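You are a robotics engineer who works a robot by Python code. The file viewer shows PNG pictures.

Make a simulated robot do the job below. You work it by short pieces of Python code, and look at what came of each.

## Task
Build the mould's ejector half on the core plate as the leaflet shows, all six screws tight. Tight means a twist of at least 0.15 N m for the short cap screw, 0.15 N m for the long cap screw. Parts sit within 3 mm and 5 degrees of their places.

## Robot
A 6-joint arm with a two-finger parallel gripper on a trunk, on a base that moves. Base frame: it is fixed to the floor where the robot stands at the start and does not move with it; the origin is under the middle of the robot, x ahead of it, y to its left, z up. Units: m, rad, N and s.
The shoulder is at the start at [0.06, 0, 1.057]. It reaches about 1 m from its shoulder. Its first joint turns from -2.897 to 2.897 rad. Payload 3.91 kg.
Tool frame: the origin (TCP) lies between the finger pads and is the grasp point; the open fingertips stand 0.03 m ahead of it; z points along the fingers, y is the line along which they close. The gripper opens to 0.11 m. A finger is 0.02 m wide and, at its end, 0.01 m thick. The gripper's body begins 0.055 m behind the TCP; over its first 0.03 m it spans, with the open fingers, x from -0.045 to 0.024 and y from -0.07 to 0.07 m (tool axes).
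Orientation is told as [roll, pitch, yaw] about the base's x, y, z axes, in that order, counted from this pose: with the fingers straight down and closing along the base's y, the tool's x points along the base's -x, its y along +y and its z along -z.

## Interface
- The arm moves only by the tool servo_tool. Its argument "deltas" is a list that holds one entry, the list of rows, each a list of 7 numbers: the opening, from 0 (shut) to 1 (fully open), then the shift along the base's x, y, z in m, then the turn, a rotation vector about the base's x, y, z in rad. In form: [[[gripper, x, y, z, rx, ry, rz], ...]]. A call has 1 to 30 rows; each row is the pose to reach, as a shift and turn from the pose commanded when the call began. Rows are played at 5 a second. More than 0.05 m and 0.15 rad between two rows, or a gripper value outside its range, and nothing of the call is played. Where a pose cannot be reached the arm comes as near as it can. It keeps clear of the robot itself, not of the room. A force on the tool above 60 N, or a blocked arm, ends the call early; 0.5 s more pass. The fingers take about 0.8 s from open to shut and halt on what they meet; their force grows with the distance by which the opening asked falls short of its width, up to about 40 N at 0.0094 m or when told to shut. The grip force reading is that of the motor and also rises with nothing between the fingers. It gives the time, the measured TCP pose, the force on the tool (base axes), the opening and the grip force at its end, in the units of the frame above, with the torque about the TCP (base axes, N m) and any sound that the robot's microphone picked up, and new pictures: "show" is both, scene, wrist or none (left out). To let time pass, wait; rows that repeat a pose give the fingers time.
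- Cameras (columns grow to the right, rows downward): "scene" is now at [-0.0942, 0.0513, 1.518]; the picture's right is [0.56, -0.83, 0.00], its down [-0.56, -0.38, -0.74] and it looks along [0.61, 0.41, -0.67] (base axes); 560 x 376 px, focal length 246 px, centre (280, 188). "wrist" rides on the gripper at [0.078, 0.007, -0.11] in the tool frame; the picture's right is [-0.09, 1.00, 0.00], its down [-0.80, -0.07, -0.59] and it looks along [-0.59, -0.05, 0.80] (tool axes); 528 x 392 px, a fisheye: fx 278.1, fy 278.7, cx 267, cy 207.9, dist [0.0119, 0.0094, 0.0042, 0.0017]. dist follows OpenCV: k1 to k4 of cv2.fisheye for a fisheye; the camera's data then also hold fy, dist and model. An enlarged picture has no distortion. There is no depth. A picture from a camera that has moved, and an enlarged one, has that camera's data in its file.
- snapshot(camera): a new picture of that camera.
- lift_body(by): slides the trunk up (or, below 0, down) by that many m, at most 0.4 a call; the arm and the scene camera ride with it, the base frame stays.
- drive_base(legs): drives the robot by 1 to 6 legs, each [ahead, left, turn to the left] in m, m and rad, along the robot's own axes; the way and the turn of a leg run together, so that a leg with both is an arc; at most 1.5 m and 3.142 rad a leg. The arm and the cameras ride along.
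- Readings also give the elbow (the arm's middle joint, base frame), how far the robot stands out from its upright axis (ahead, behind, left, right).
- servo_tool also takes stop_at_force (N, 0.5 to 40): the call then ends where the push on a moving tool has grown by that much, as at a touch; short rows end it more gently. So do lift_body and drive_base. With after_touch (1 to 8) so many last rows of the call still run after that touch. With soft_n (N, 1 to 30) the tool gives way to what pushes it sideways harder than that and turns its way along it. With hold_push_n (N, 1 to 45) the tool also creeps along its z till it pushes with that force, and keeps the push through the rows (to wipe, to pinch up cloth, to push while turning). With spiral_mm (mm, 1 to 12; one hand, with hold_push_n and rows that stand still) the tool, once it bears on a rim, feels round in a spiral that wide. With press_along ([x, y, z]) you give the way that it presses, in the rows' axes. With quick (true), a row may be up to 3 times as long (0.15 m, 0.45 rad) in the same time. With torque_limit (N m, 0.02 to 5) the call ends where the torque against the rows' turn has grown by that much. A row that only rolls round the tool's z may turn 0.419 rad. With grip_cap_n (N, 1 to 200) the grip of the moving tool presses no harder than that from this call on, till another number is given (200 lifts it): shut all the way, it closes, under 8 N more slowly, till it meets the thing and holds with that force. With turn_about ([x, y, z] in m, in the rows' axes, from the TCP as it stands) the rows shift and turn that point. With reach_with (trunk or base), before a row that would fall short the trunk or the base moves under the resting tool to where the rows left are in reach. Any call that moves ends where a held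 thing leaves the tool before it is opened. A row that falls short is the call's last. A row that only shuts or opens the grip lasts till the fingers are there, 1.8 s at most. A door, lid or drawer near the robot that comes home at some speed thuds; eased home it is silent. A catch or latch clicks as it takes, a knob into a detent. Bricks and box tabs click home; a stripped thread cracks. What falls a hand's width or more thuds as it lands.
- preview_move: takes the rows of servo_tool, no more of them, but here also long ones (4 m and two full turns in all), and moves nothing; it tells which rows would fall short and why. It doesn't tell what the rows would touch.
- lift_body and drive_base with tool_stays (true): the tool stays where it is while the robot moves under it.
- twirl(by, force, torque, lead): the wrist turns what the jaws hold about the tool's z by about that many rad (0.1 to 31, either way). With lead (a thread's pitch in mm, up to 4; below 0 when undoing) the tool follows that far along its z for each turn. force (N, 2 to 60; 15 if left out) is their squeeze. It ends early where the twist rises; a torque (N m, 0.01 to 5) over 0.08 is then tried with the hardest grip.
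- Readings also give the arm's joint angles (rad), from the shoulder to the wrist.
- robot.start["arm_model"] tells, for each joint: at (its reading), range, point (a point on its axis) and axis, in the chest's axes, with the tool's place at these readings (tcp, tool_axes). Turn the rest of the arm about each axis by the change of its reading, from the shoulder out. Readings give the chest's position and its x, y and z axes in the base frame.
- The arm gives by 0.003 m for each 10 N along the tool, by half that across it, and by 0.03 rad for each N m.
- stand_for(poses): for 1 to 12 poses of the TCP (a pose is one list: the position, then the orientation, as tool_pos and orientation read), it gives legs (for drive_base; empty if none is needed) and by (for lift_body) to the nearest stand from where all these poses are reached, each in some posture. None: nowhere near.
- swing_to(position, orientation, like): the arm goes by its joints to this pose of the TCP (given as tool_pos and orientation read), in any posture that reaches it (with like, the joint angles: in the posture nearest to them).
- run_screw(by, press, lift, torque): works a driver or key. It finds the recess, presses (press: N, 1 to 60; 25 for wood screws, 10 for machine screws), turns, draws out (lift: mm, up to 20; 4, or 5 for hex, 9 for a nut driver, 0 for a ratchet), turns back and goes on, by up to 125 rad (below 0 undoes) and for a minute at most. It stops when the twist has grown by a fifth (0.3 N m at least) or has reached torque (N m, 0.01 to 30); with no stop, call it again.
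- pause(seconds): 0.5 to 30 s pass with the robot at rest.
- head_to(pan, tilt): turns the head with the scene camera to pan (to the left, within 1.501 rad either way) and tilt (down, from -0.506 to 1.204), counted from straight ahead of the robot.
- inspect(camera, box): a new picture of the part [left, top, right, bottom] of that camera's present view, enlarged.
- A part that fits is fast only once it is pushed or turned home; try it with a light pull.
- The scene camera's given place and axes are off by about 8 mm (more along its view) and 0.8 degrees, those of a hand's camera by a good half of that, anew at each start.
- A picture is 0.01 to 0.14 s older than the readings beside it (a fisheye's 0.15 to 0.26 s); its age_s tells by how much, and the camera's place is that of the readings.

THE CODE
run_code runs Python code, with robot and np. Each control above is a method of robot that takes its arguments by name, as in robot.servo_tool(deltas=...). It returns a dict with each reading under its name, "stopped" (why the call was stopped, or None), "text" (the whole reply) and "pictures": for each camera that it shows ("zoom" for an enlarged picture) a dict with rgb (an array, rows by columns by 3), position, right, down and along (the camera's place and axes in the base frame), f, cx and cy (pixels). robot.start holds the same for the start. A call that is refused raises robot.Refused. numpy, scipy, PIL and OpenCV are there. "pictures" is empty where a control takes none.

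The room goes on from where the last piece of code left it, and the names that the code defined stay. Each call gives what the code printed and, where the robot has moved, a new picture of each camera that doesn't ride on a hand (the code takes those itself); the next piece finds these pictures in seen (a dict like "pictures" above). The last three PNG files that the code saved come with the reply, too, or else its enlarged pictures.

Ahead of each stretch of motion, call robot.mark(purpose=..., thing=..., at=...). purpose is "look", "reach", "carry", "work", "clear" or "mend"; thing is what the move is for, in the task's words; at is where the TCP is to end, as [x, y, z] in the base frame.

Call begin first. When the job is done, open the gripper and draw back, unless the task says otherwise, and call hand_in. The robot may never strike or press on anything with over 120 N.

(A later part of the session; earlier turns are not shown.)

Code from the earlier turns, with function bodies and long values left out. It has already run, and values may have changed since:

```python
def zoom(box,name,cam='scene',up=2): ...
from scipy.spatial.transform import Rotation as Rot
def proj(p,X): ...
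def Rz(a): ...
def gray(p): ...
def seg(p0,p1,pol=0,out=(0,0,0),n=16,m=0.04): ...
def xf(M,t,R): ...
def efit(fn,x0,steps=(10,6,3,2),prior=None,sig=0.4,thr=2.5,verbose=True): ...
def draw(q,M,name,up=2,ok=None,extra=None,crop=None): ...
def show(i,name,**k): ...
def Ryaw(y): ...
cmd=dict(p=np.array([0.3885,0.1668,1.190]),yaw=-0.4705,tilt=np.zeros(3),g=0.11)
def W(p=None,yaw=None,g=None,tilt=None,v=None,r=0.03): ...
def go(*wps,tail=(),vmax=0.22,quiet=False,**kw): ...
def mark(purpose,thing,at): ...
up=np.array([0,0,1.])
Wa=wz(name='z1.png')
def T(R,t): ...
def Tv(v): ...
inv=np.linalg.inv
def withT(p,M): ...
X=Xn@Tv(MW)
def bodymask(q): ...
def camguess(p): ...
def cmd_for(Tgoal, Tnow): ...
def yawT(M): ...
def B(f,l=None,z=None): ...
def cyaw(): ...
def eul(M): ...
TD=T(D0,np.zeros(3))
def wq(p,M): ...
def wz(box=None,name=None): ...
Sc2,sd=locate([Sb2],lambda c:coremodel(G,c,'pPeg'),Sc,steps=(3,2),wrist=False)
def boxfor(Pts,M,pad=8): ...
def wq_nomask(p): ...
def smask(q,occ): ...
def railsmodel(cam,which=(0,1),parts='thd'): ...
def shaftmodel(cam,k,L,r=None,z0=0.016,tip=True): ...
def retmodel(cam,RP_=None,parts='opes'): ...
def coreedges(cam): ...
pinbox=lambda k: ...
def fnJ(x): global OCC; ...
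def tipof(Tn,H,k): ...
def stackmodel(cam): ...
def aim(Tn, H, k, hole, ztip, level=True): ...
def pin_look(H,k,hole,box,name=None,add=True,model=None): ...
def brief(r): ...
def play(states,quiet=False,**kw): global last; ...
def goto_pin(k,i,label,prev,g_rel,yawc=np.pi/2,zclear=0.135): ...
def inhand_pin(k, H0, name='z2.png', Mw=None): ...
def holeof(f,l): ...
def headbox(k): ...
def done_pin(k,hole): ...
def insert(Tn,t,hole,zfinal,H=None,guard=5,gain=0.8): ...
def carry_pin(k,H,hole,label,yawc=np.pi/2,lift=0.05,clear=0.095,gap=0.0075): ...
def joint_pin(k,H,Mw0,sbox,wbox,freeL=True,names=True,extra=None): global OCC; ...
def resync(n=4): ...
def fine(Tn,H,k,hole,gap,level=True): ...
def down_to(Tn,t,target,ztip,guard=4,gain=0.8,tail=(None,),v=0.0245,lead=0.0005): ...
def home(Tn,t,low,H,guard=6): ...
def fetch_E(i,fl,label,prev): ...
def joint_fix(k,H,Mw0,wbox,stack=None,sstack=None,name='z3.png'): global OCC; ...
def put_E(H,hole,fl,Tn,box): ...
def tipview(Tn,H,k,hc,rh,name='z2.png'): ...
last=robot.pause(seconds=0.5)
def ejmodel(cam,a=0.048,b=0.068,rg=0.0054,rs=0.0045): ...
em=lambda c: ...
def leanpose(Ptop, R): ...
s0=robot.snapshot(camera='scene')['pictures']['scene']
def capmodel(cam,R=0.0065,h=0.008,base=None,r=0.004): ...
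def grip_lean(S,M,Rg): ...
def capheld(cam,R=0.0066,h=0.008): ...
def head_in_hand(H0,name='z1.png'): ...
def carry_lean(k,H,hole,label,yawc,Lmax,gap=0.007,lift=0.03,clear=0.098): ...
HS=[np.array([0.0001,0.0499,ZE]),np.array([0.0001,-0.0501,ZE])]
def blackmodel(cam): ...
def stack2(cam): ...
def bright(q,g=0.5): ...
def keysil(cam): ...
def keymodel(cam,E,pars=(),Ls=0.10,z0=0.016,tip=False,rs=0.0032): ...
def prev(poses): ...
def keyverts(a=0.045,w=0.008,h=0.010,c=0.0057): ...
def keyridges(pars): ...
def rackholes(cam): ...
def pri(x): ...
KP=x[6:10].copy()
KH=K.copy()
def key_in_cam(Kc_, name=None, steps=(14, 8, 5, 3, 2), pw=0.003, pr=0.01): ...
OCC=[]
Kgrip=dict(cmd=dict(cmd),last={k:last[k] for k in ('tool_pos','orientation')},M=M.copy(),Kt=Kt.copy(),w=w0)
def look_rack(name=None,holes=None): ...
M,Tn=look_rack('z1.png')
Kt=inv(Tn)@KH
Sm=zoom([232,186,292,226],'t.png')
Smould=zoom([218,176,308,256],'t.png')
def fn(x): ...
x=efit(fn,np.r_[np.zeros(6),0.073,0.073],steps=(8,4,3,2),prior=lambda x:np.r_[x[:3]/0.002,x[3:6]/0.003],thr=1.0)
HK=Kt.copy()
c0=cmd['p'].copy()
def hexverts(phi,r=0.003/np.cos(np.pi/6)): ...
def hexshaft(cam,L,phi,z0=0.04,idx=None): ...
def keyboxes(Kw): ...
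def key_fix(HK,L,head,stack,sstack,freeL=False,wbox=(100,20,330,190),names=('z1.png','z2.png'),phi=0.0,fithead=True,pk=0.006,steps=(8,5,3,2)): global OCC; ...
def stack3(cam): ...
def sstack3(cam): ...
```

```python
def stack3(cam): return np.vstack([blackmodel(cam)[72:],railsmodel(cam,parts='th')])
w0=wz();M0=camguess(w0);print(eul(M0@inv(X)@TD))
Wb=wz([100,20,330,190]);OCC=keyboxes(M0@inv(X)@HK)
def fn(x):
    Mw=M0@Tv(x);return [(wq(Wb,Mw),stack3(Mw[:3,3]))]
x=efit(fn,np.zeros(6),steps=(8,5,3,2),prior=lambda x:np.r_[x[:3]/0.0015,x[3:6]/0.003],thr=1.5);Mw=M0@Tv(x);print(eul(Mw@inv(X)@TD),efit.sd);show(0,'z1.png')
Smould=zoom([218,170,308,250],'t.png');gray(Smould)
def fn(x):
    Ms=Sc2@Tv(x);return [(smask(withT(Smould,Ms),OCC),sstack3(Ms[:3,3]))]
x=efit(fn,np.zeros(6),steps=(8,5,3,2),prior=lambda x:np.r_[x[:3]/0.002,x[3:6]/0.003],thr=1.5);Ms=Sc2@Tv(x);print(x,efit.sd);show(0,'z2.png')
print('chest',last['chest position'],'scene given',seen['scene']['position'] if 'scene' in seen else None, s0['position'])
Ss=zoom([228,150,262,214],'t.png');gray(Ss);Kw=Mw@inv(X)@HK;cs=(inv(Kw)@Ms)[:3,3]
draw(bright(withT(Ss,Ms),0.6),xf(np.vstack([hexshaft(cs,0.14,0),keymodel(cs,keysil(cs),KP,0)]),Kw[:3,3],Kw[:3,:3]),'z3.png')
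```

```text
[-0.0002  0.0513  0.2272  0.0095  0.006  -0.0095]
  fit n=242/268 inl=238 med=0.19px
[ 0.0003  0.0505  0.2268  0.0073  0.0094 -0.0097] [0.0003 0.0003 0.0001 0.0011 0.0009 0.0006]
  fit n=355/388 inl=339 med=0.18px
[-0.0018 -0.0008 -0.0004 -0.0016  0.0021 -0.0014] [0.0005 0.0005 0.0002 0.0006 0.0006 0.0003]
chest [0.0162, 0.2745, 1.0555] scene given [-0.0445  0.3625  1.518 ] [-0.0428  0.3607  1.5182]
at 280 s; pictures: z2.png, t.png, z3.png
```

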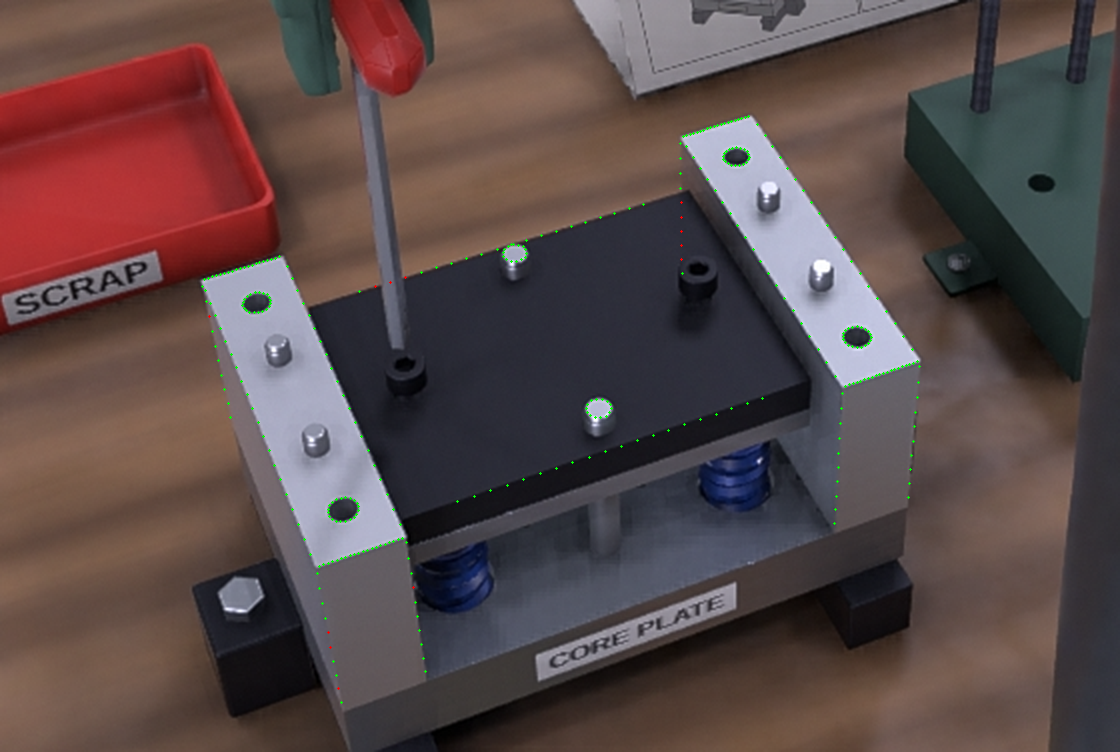

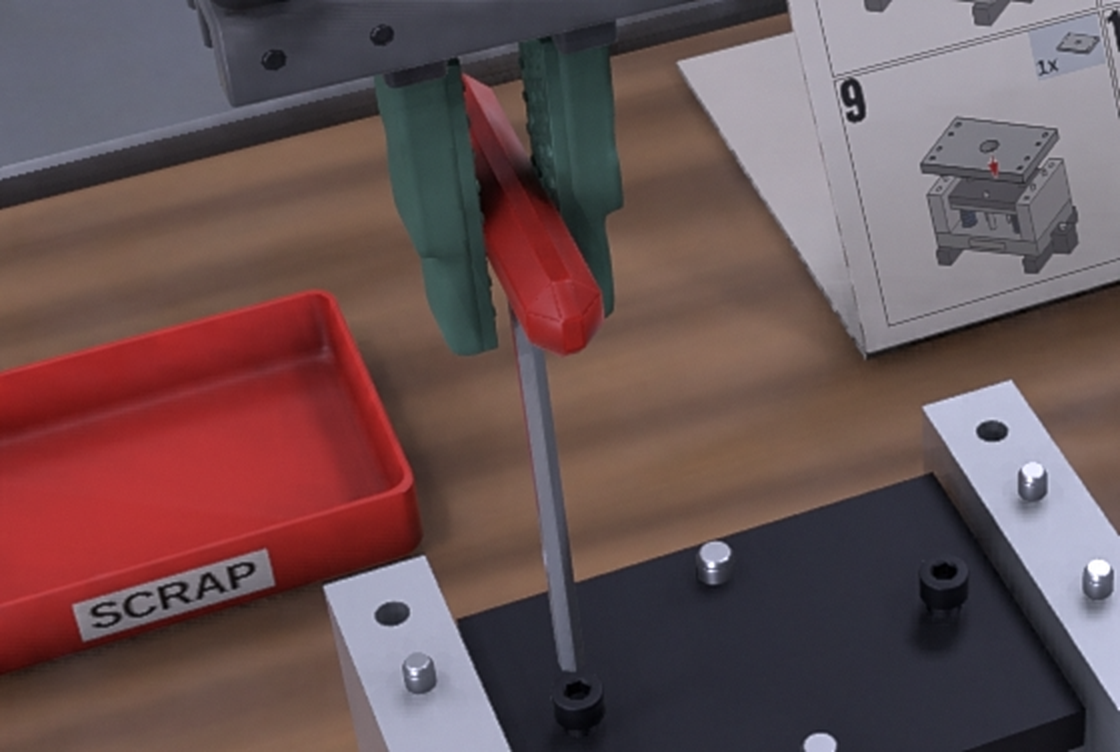

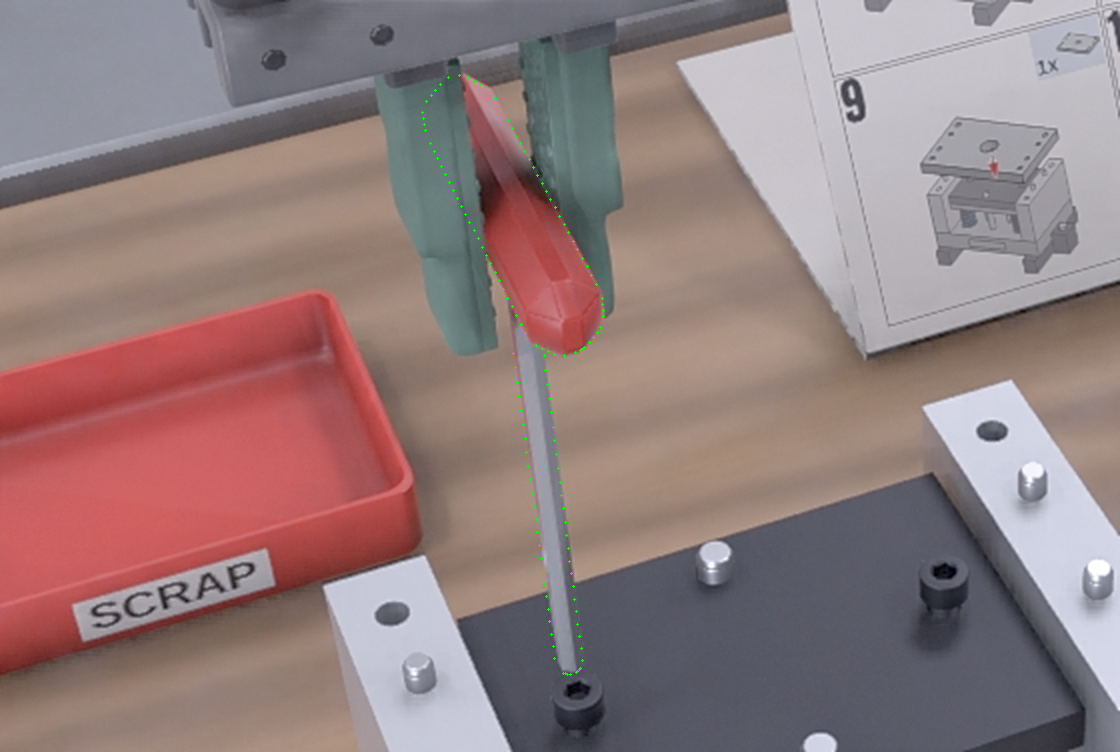

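```python
def key_fix(HK,L,head,stack,sstack,freeL=False,wbox=None,names=('z1.png','z2.png'),fithead=True,pk=0.004,steps=(5,3,2),sbox=(218,164,308,250),kstep=(10,6,3)):
    global OCC
    w0=wz();M0=camguess(w0);camw=(inv(HK)@X)[:3,3];Ew=keysil(camw)
    if wbox is None:
        uv=proj(withT(Wa,M0),stack(M0[:3,3])[:,:3]);wbox=np.r_[np.maximum(uv.min(0)-10,0),np.minimum(uv.max(0)+10,[528,235])]
    Wb=wz(list(wbox));Wk=wz(boxfor(keyverts(*KP)@HK[:3,:3].T+HK[:3,3],X,12));qk=withT(Wk,X);qk['mask']=bodymask(qk)
    Kw0=M0@inv(X)@HK;Smould=zoom(list(sbox),'t.png');gray(Smould);OCC=keyboxes(Kw0);occ=list(OCC)
    uv=proj(withT(s0,Sc2),np.array([(Kw0@[0,0,-L,1])[:3],(Kw0@[0,0,-0.03,1])[:3]]))
    Ss=zoom([uv[:,0].min()-8,uv[1,1]-2,uv[:,0].max()+8,uv[0,1]+8],'t.png');gray(Ss)
    def fw(x): Mw=M0@Tv(x);return [(wq(Wb,Mw),stack(Mw[:3,3]))]
    xw=efit(fw,np.zeros(6),steps=(10,6,3,2),prior=lambda x:np.r_[x[:3]/0.0015,x[3:6]/0.003],thr=1.5,verbose=False)
    def fs(x): Ms=Sc2@Tv(x);return [(smask(withT(Smould,Ms),occ),sstack(Ms[:3,3]))]
    xs=efit(fs,np.zeros(6),steps=(8,5,3,2),prior=lambda x:np.r_[x[:3]/0.002,x[3:6]/0.003],thr=1.5,verbose=False)
    def fk(x): Hk=HK@Tv(x);return [(qk,xf(np.vstack([keymodel(camw,Ew,KP,0),keyridges(KP)]),Hk[:3,3],Hk[:3,:3]))]
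    xk=efit(fk,np.zeros(6),steps=kstep,prior=lambda x:np.r_[x[:3]/0.0005,x[3:6]/pk*2],thr=1.0,verbose=False)
    def un(x): return M0@Tv(x[:6]),Sc2@Tv(x[6:12]),HK@Tv(x[12:18]),x[18],head+x[19:22]
    def fn(x):
        Mw,Ms,Hk,L_,hd=un(x);Kw=Mw@inv(X)@Hk;cs=(inv(Kw)@Ms)[:3,3]
        o=fw(x[:6])+fs(x[6:12])+fk(x[12:18])+[(withT(Ss,Ms),xf(hexshaft(cs,L_,0),Kw[:3,3],Kw[:3,:3]))]
        if fithead:o.append((smask(withT(Ss,Ms),[(Kw,(-0.004,-0.004,-L_),(0.004,0.004,0))]),xf(capmodel(Ms[:3,3]-hd,0.0065),hd,np.eye(3))))
        return o
    pri=lambda x:np.r_[x[:3]/0.0015,x[3:6]/0.003,x[6:9]/0.002,x[9:12]/0.003,x[12:15]/0.0005,x[15:18]/pk,(x[18]-L)/(0.01 if freeL else 0.0001),x[19:21]/0.0003,x[21]/0.002]
    x=efit(fn,np.r_[xw,xs,xk,L,np.zeros(3)],steps=steps,prior=pri,thr=1.0)
    Mw,Ms,Hk,L_,hd=un(x);Tn=Mw@inv(X);tip=(Tn@Hk@[0,0,-L_,1])[:3];key_fix.Ms=Ms
    if names[0]:show(0,names[0])
    if names[1]:
        q=efit.V[3][0];draw(bright(q,0.6),np.vstack([v[1] for v in efit.V[3:]]),names[1],ok=np.concatenate([a[2] for a in efit.A[3:]]))
    print('  tool',eul(Tn@TD),'\n  key in tool',eul(TD@Hk),'tip in tool',(Hk@[0,0,-L_,1])[:3],'L',round(L_,4),'\n  head',hd,'tip-head',((tip-hd)*1e3).round(2),'lean',(Tn@Hk)[:2,2])
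    return Tn,Hk,L_,hd,tip
Tn,Hk,LK,hd,tip=key_fix(HK,0.140,np.r_[HS[0][:2],0.0735],stack3,sstack3,True,names=(None,'z2.png'),pk=0.002)
```

```text
fit n=734/872 inl=700 med=0.18px
  tool [ 0.0003  0.0506  0.2267  0.0069  0.0095 -0.0097] 
  key in tool [-0.0002  0.     -0.0011 -0.0062  0.0068 -0.0008] tip in tool [ 0.0011 -0.0009  0.1407] L 0.1396 
  head [0.0001 0.0501 0.0728] tip-head [-2.29  0.71 13.18] lean [ 0.0163 -0.0008]
at 280 s; pictures: t.png, z2.png
```

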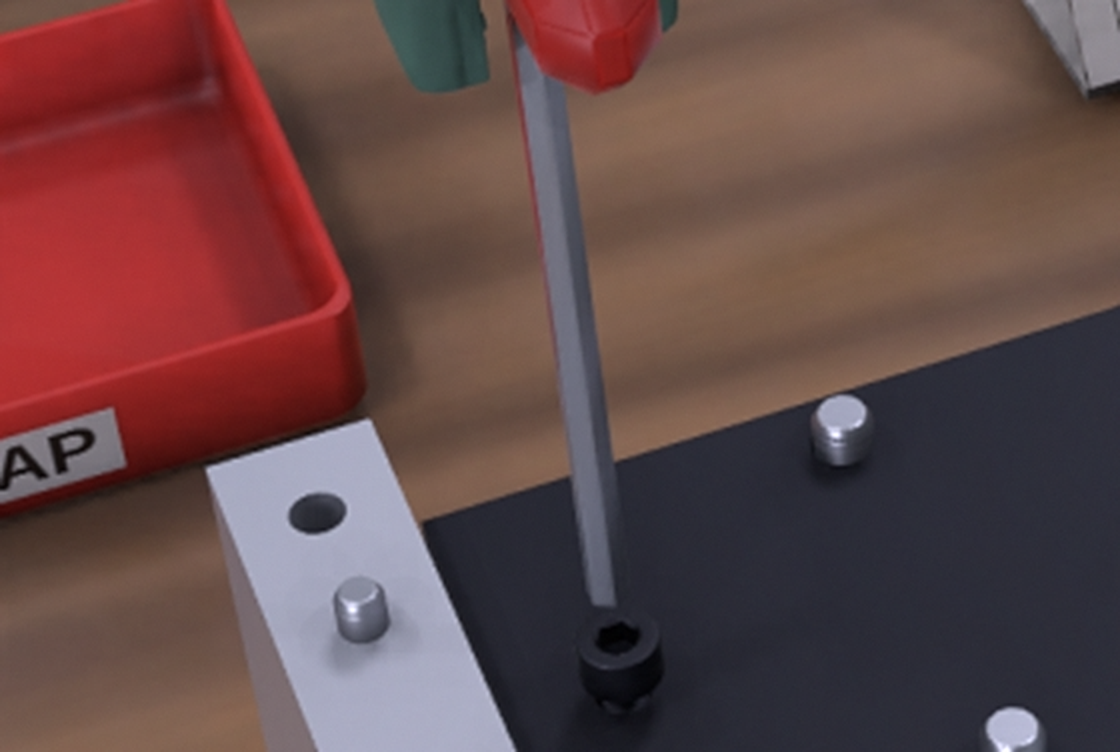

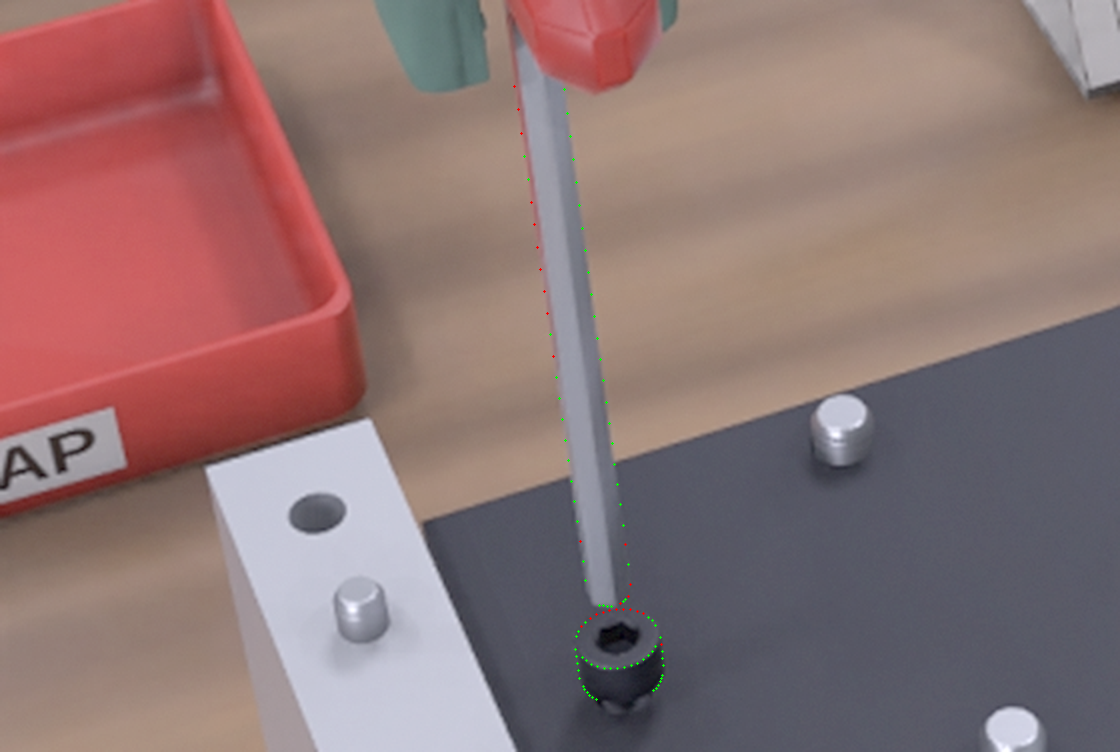

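```python
LK=0.140;HK=Hk.copy()
def key_aim(Tn,Hk,hd,gap=0.005,yawc=None):
    Rg=Ryaw(yawT(Tn@TD) if yawc is None else yawc);tp=(Hk@[0,0,-LK,1])[:3]
    return cmd_for(T(Rg,hd+gap*up-Rg@tp),Tn)
p,yw,tl=key_aim(Tn,HK,hd,0.0055)
go(W(p,tilt=tl),vmax=0.02,tail=(None,None))
Tn,Hk,_,hd,tip=key_fix(HK,LK,hd,stack3,sstack3,names=(None,None),pk=0.002)
St=zoom([240,198,256,214],'t.png');draw(bright(St,0.6),None,'z2.png')
```

```text
t=280.8 pos [0.4337, 0.518, 1.1215] ori [0.002, -0.004, 0.535] F [0.6, -0.9, -1.2] M [0.0, -0.01, 0.02] gap 0.0152 gf 40.1 | cmd [0.4324 0.5187 1.1215] 0.5444 stop:  {'mean force': [0.11, 0.57, -1.01]}
  fit n=745/872 inl=709 med=0.19px
  tool [ 0.0022  0.0503  0.2192 -0.0011 -0.0017 -0.01  ] 
  key in tool [-0.0002  0.     -0.001  -0.0043  0.0064 -0.0006] tip in tool [ 0.0011 -0.0006  0.141 ] L 0.14 
  head [0.0001 0.0501 0.073 ] tip-head [ 1.25 -0.55  5.17] lean [0.0048 0.0054]
at 281 s; pictures: scene, t.png, z2.png
```

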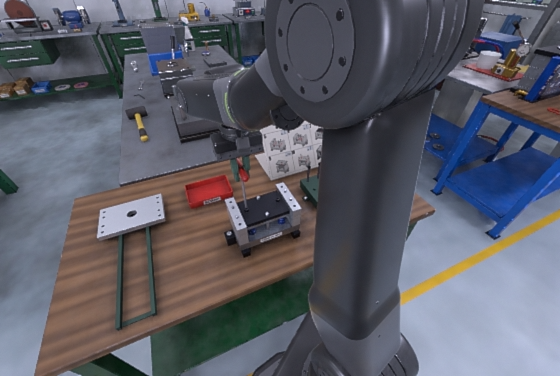

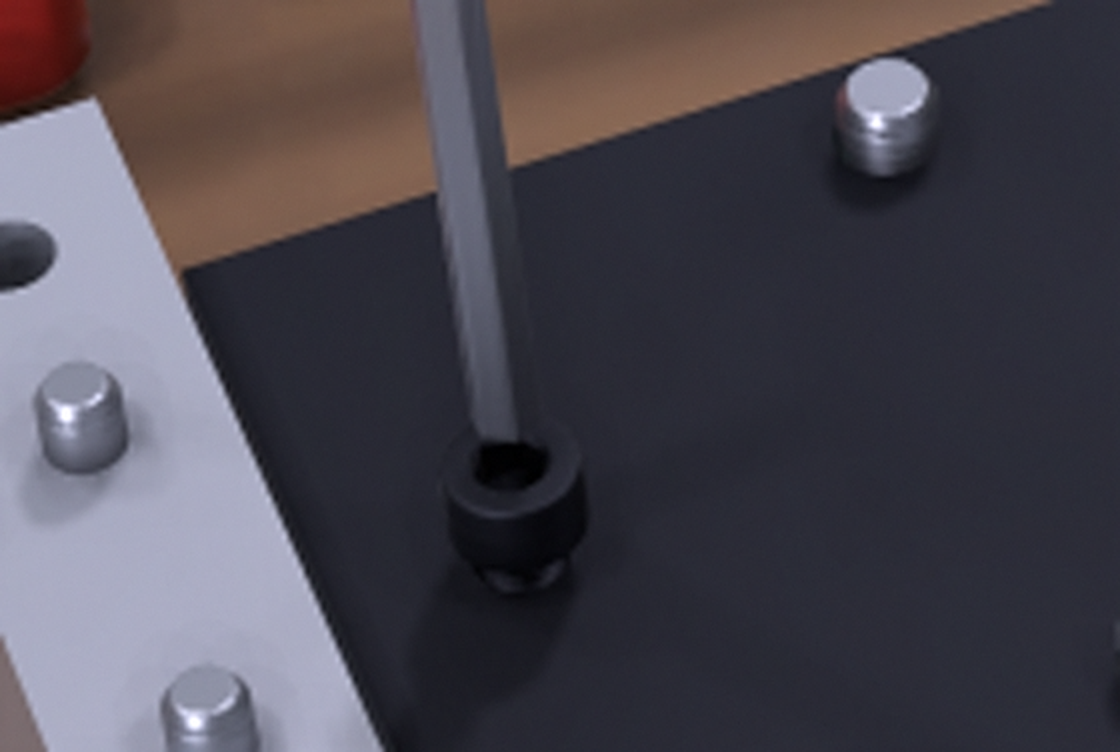

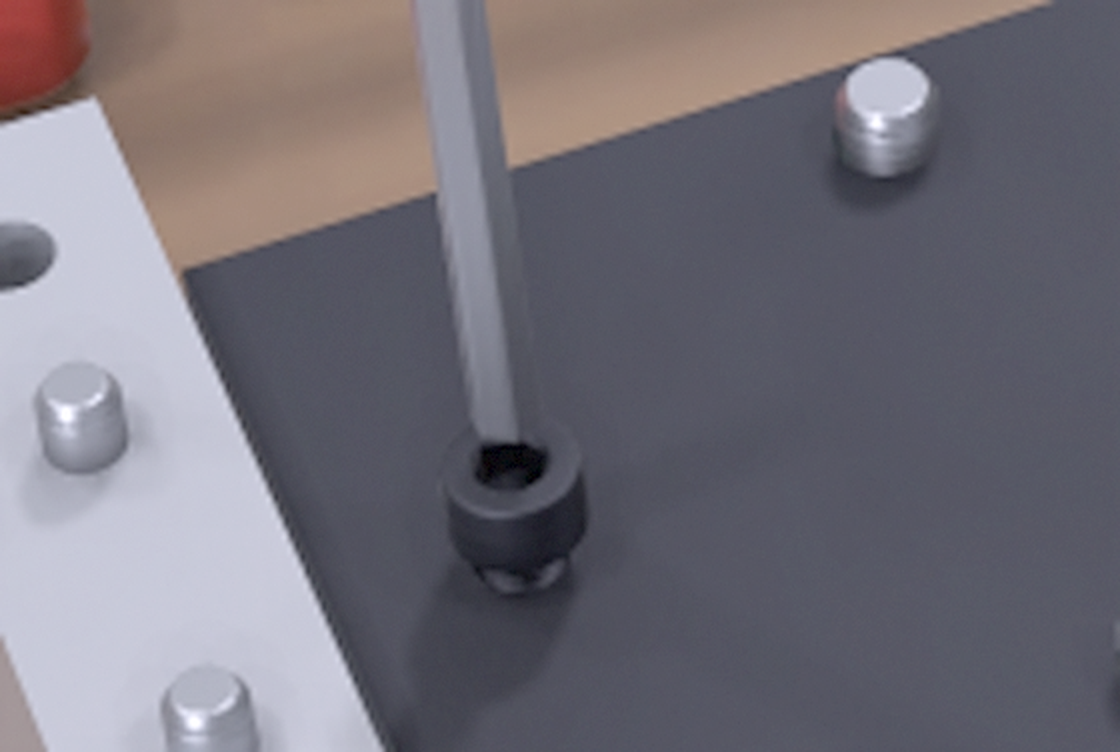

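```python
mark('work','short cap screw',cmd['p']-0.013*up)
pre=dict(cmd=dict(cmd),last=last)
r=robot.run_screw(by=50,press=10,lift=5,torque=0.4);last=r
print(r['text'])
St=zoom([232,190,262,220],'t.png');draw(bright(St,0.6),None,'z2.png');w0=wz(None,'z1.png')
```

```text
clock: 343.7
tool_pos: [0.4374, 0.5197, 1.1175]
orientation: [0.012, 0.007, 1.082]
contact_force: [-0.1, 0.1, -0.8]
mean force: [-0.13, -0.2, 2.4]
moment: [0.0, -0.01, -0.01]
finger_gap: 0.0152
finger_force: 40.7
joint angles: [-1.246, 0.405, 0.0, 1.449, 0.01, 1.297, -0.309]
elbow: [0.1588, 0.3324, 1.4717]
trunk travel left (down, up): [-0.472, 0.068]
robot x, y, heading: [0.0175, 0.2721, -0.472]
stands out: [0.322, 0.28, 0.481, 0.28]
chest position: [0.0163, 0.2745, 1.0555]
chest axes: [[0.8919, -0.4522, 0.0], [0.4522, 0.8919, -0.0013], [0.0006, 0.0012, 1.0]]
head pan, tilt: [0.593, 0.735]
turned: 0.0
stopped: the bit has found no recess
at 344 s; pictures: scene, t.png, z2.png, z1.png
```

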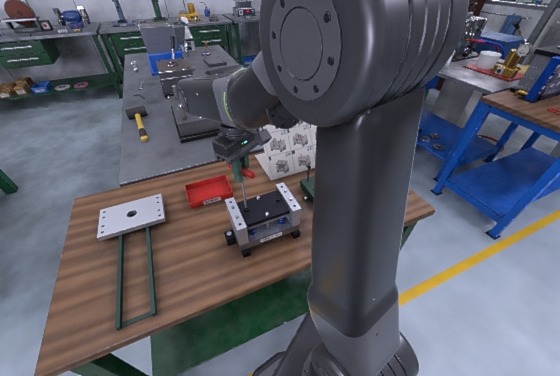

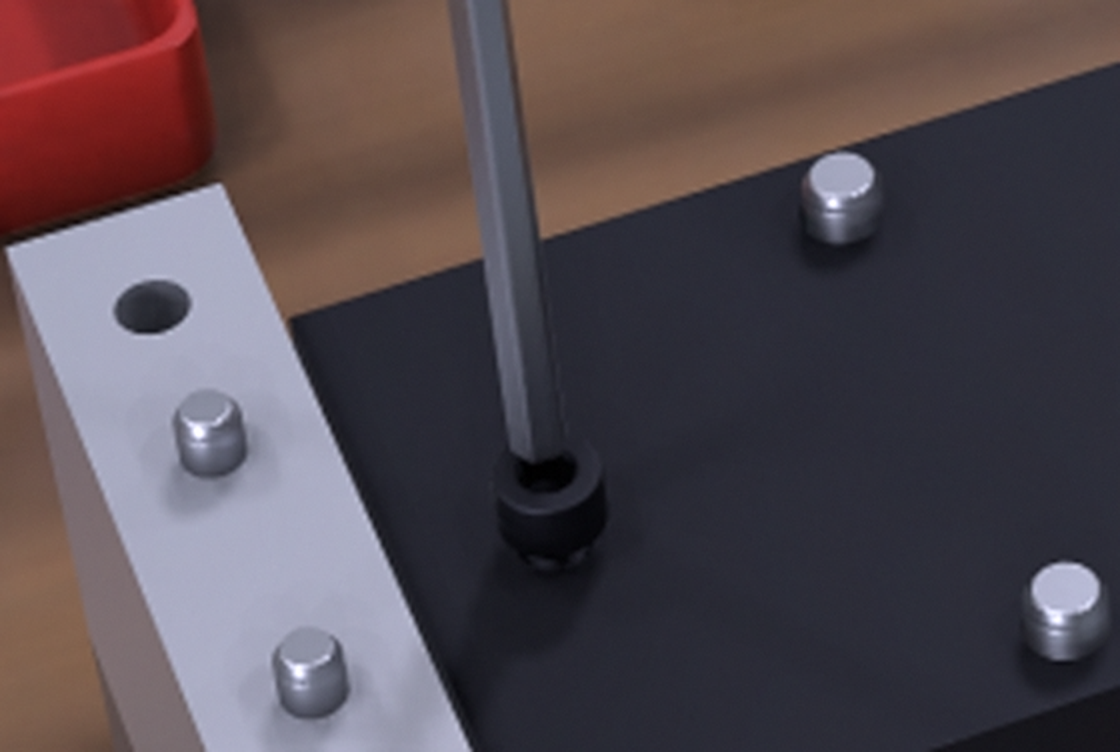

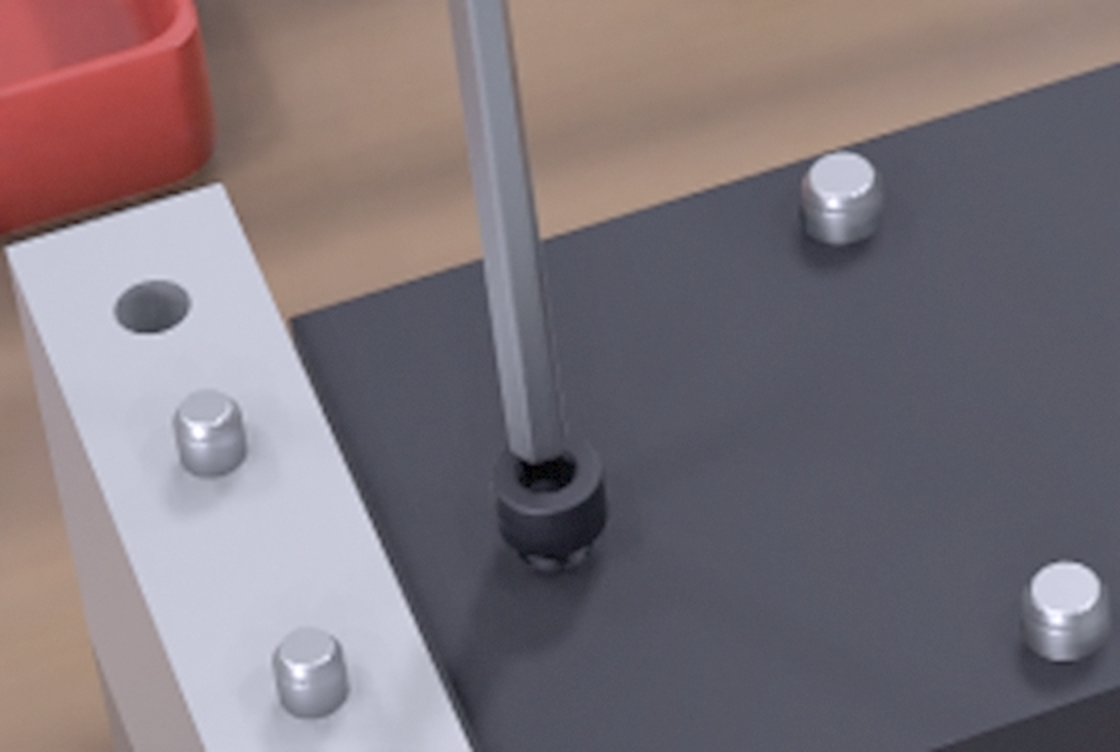

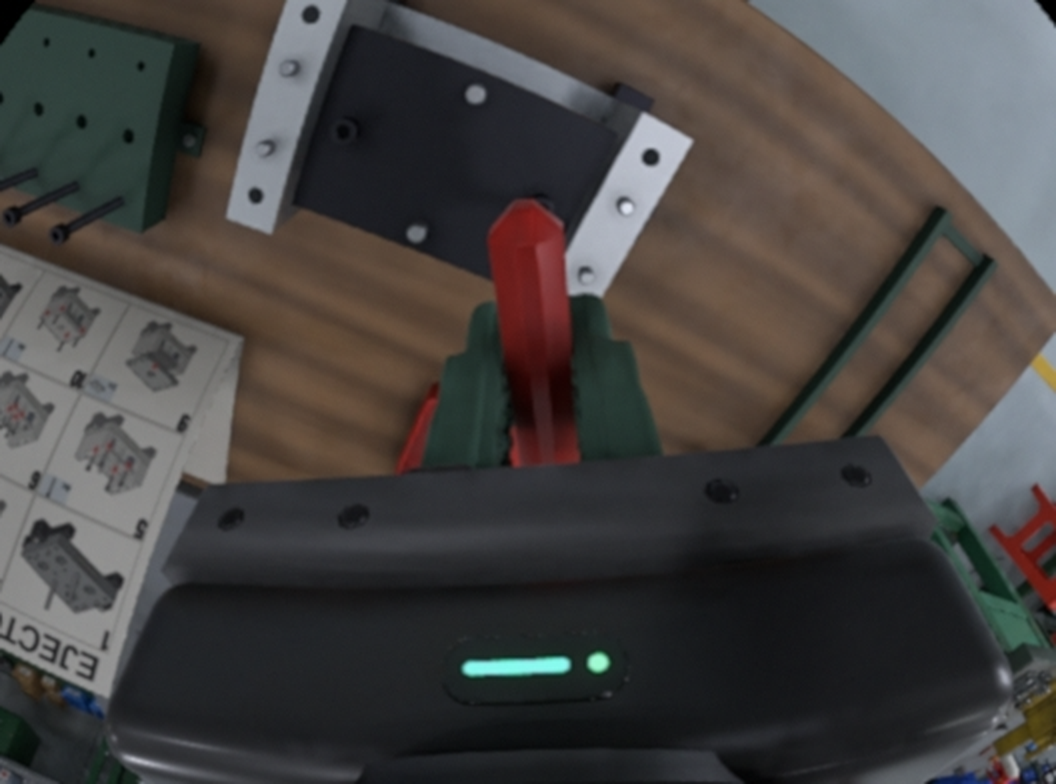

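```python
def adopt(r):
    # take over the pose after a move that the robot planned itself
    global last
    last=r;R=Rot.from_euler('xyz',r['orientation']).as_matrix();yaw=np.arctan2(R[1,0]-R[0,1],R[0,0]+R[1,1])
    cmd.update(p=np.array(r['tool_pos'],float),yaw=float(yaw),tilt=Rot.from_matrix(R@Rz(yaw).T).as_rotvec())
adopt(r);print(cmd)
Tn,Hk,_,hd2,tip=key_fix(HK,LK,hd,stack3,sstack3,names=('z1.png','z2.png'),pk=0.01)
St=zoom([241,201,251,211],'t.png');draw(bright(St,0.5),None,'z3.png')
```

```text
{'p': array([0.4374, 0.5197, 1.1175]), 'yaw': 1.081957999324496, 'tilt': array([-0.0005,  0.0139, -0.    ]), 'g': 0.0}
  fit n=727/872 inl=688 med=0.20px
  tool [0.0066 0.0492 0.2155 0.0114 0.0113 0.538 ] 
  key in tool [-0.0001  0.     -0.0011  0.0022  0.0026  0.0011] tip in tool [0.0005 0.0003 0.1411] L 0.14 
  head [0.0001 0.0501 0.0728] tip-head [ 3.64 -0.33  1.61] lean [ 0.019  -0.0046]
at 344 s; pictures: z2.png, t.png, z3.png
```

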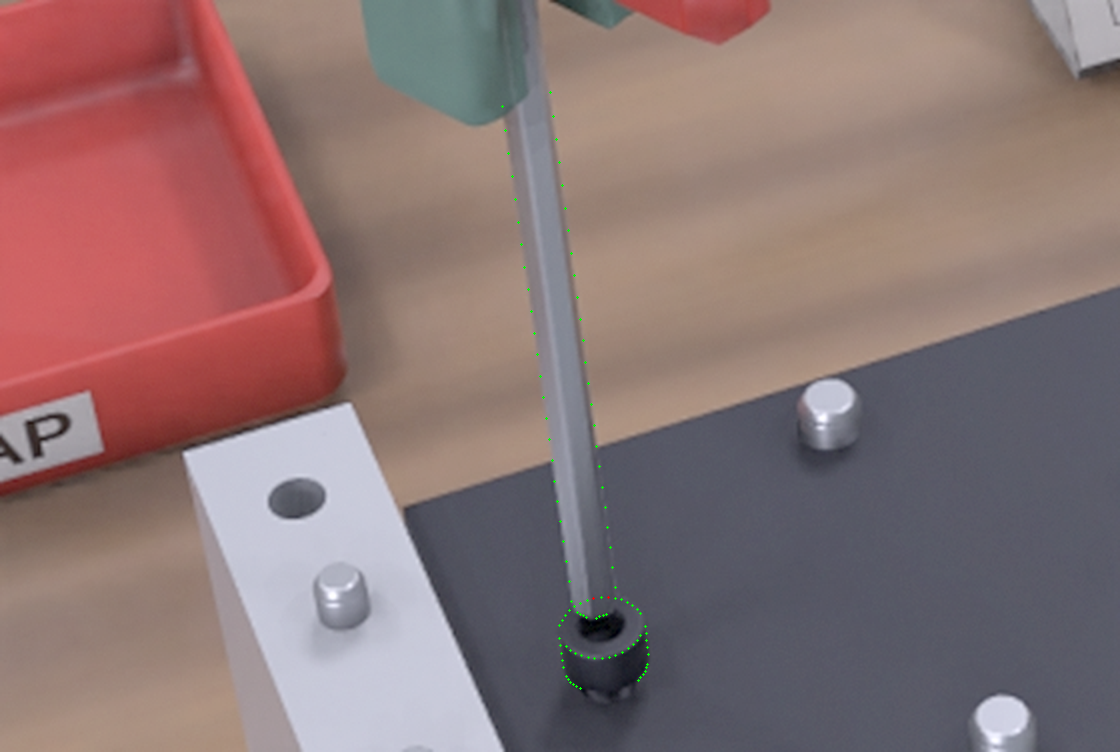

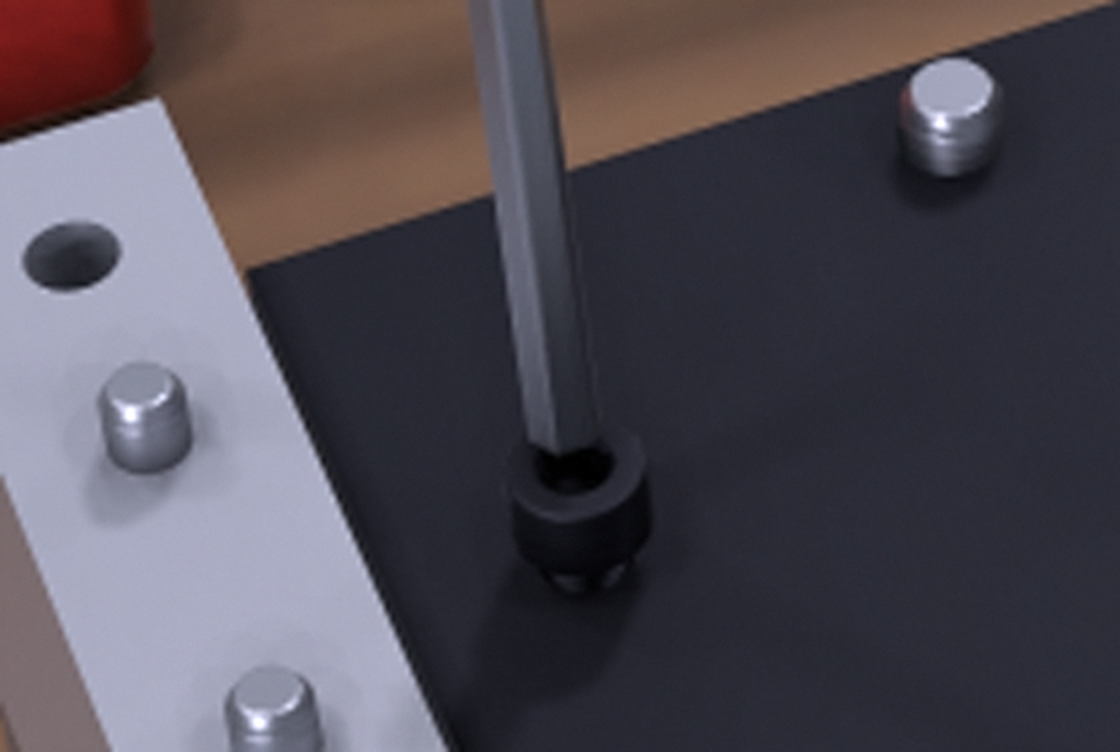

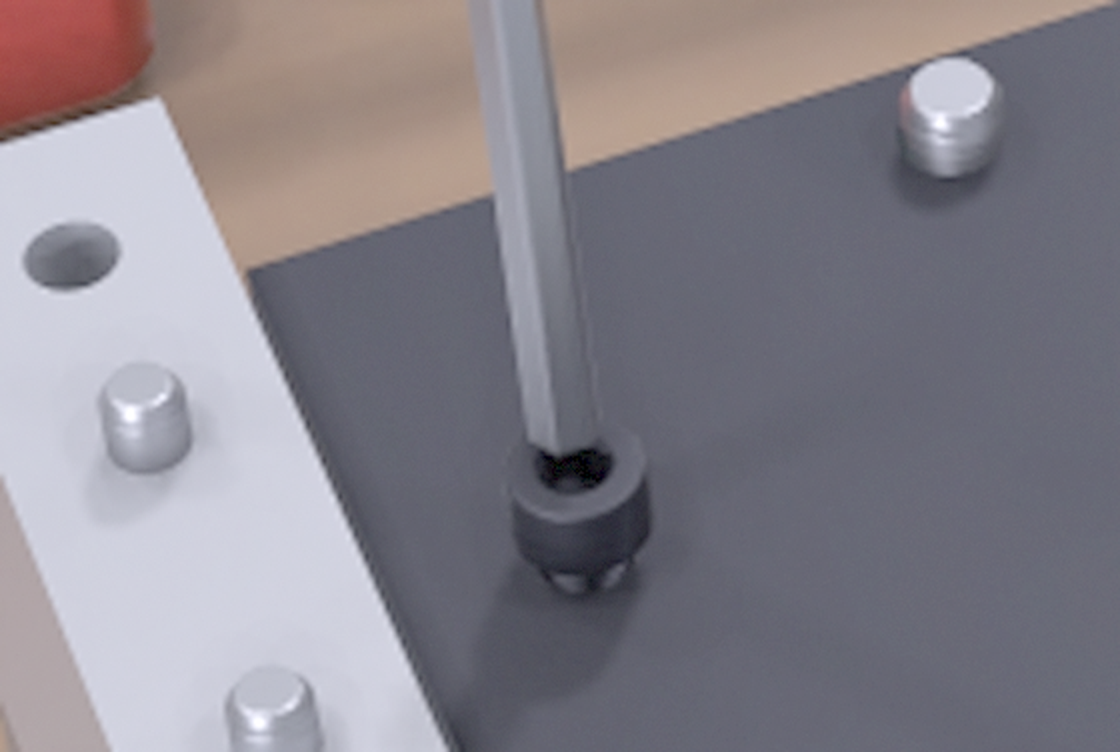

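```python
Mw=Tn@X
for j,nm in ((0,'z1.png'),(1,'z2.png')):
    c_=np.r_[HS[j][:2],0.073];uv=proj(withT(Wa,Mw),c_);w_=wz([uv[0]-14,uv[1]-14,uv[0]+14,uv[1]+14])
    draw(bright(withT(w_,Mw),0.45),None,nm,extra=hexverts(np.pi/6)+c_)
```

```text
at 344 s; pictures: z1.png, z2.png
```

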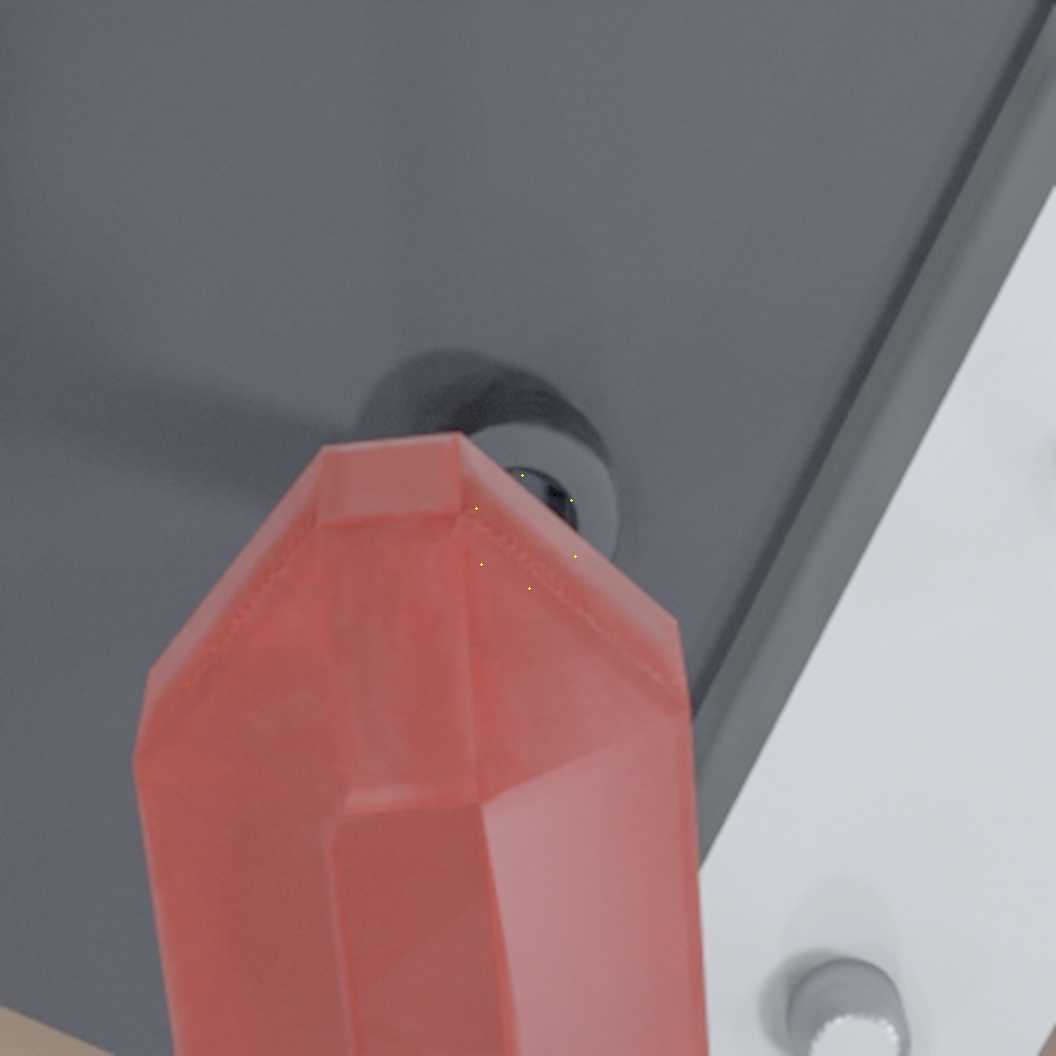

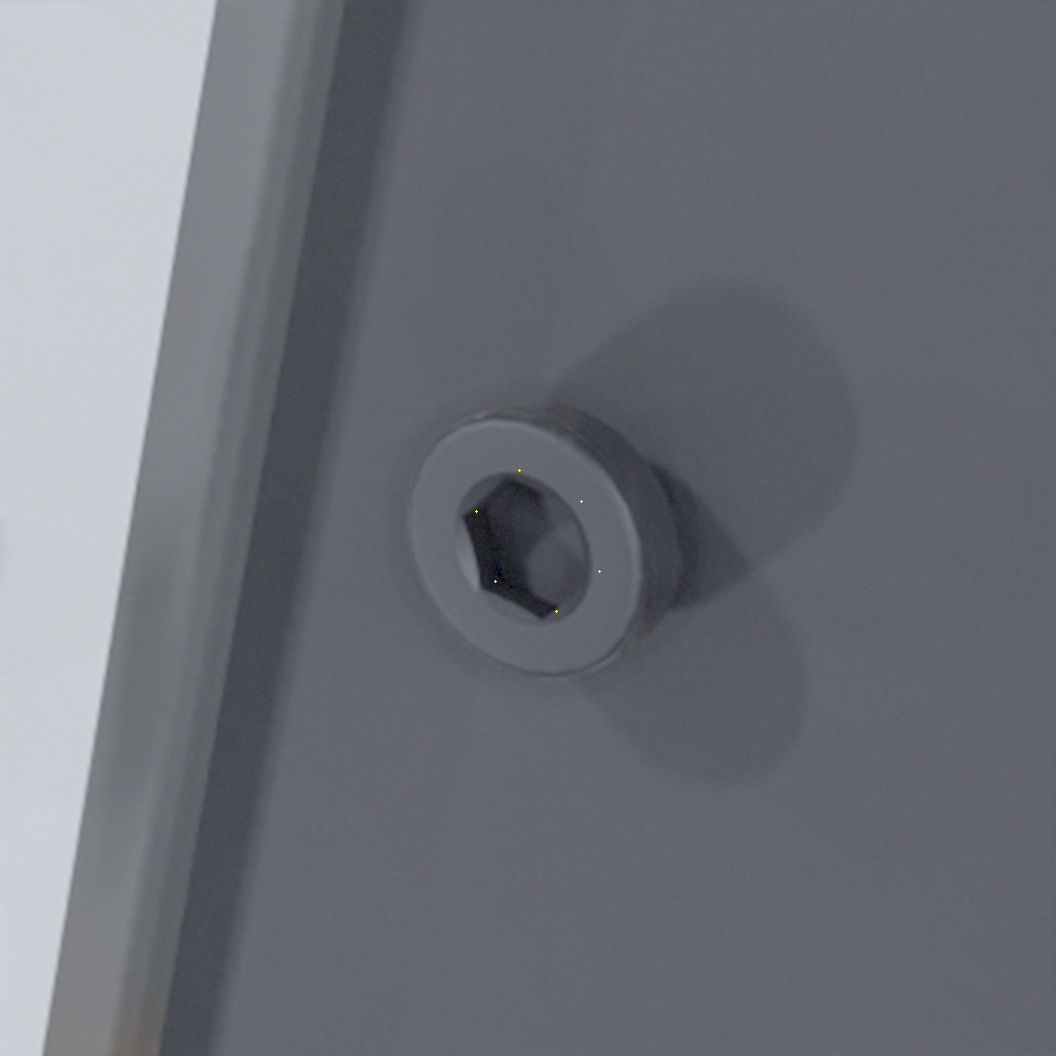

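```python
HK=Hk.copy();hd=hd2.copy()
p,yw,tl=key_aim(Tn,HK,hd,0.002)
mark('mend','short cap screw',p-0.006*up)
go(W(p,tilt=tl),vmax=0.012,tail=(None,None))
Tn,Hk,_,hd2,tip=key_fix(HK,LK,hd,stack3,sstack3,names=(None,'z2.png'),pk=0.003)
St=zoom([240,198,256,214],'t.png');draw(bright(St,0.5),None,'z3.png')
```

```text
t=345.0 pos [0.4316, 0.5179, 1.1167] ori [-0.003, -0.002, 1.083] F [-0.2, 0.8, -0.7] M [-0.03, -0.01, -0.03] gap 0.0152 gf 39.6 | cmd [0.4319 0.5174 1.1179] 1.082 stop:  {'mean force': [-0.16, 0.13, -0.38]}
  fit n=716/872 inl=677 med=0.20px
  tool [ 0.0004  0.0509  0.2155 -0.0041  0.002   0.5385] 
  key in tool [-0.0001  0.     -0.0011  0.0026  0.0034  0.0012] tip in tool [0.0006 0.0004 0.1411] L 0.14 
  head [0.0002 0.05   0.0726] tip-head [-0.43  0.28  1.79] lean [0.0039 0.004 ]
at 345 s; pictures: scene, z2.png, t.png, z3.png
```

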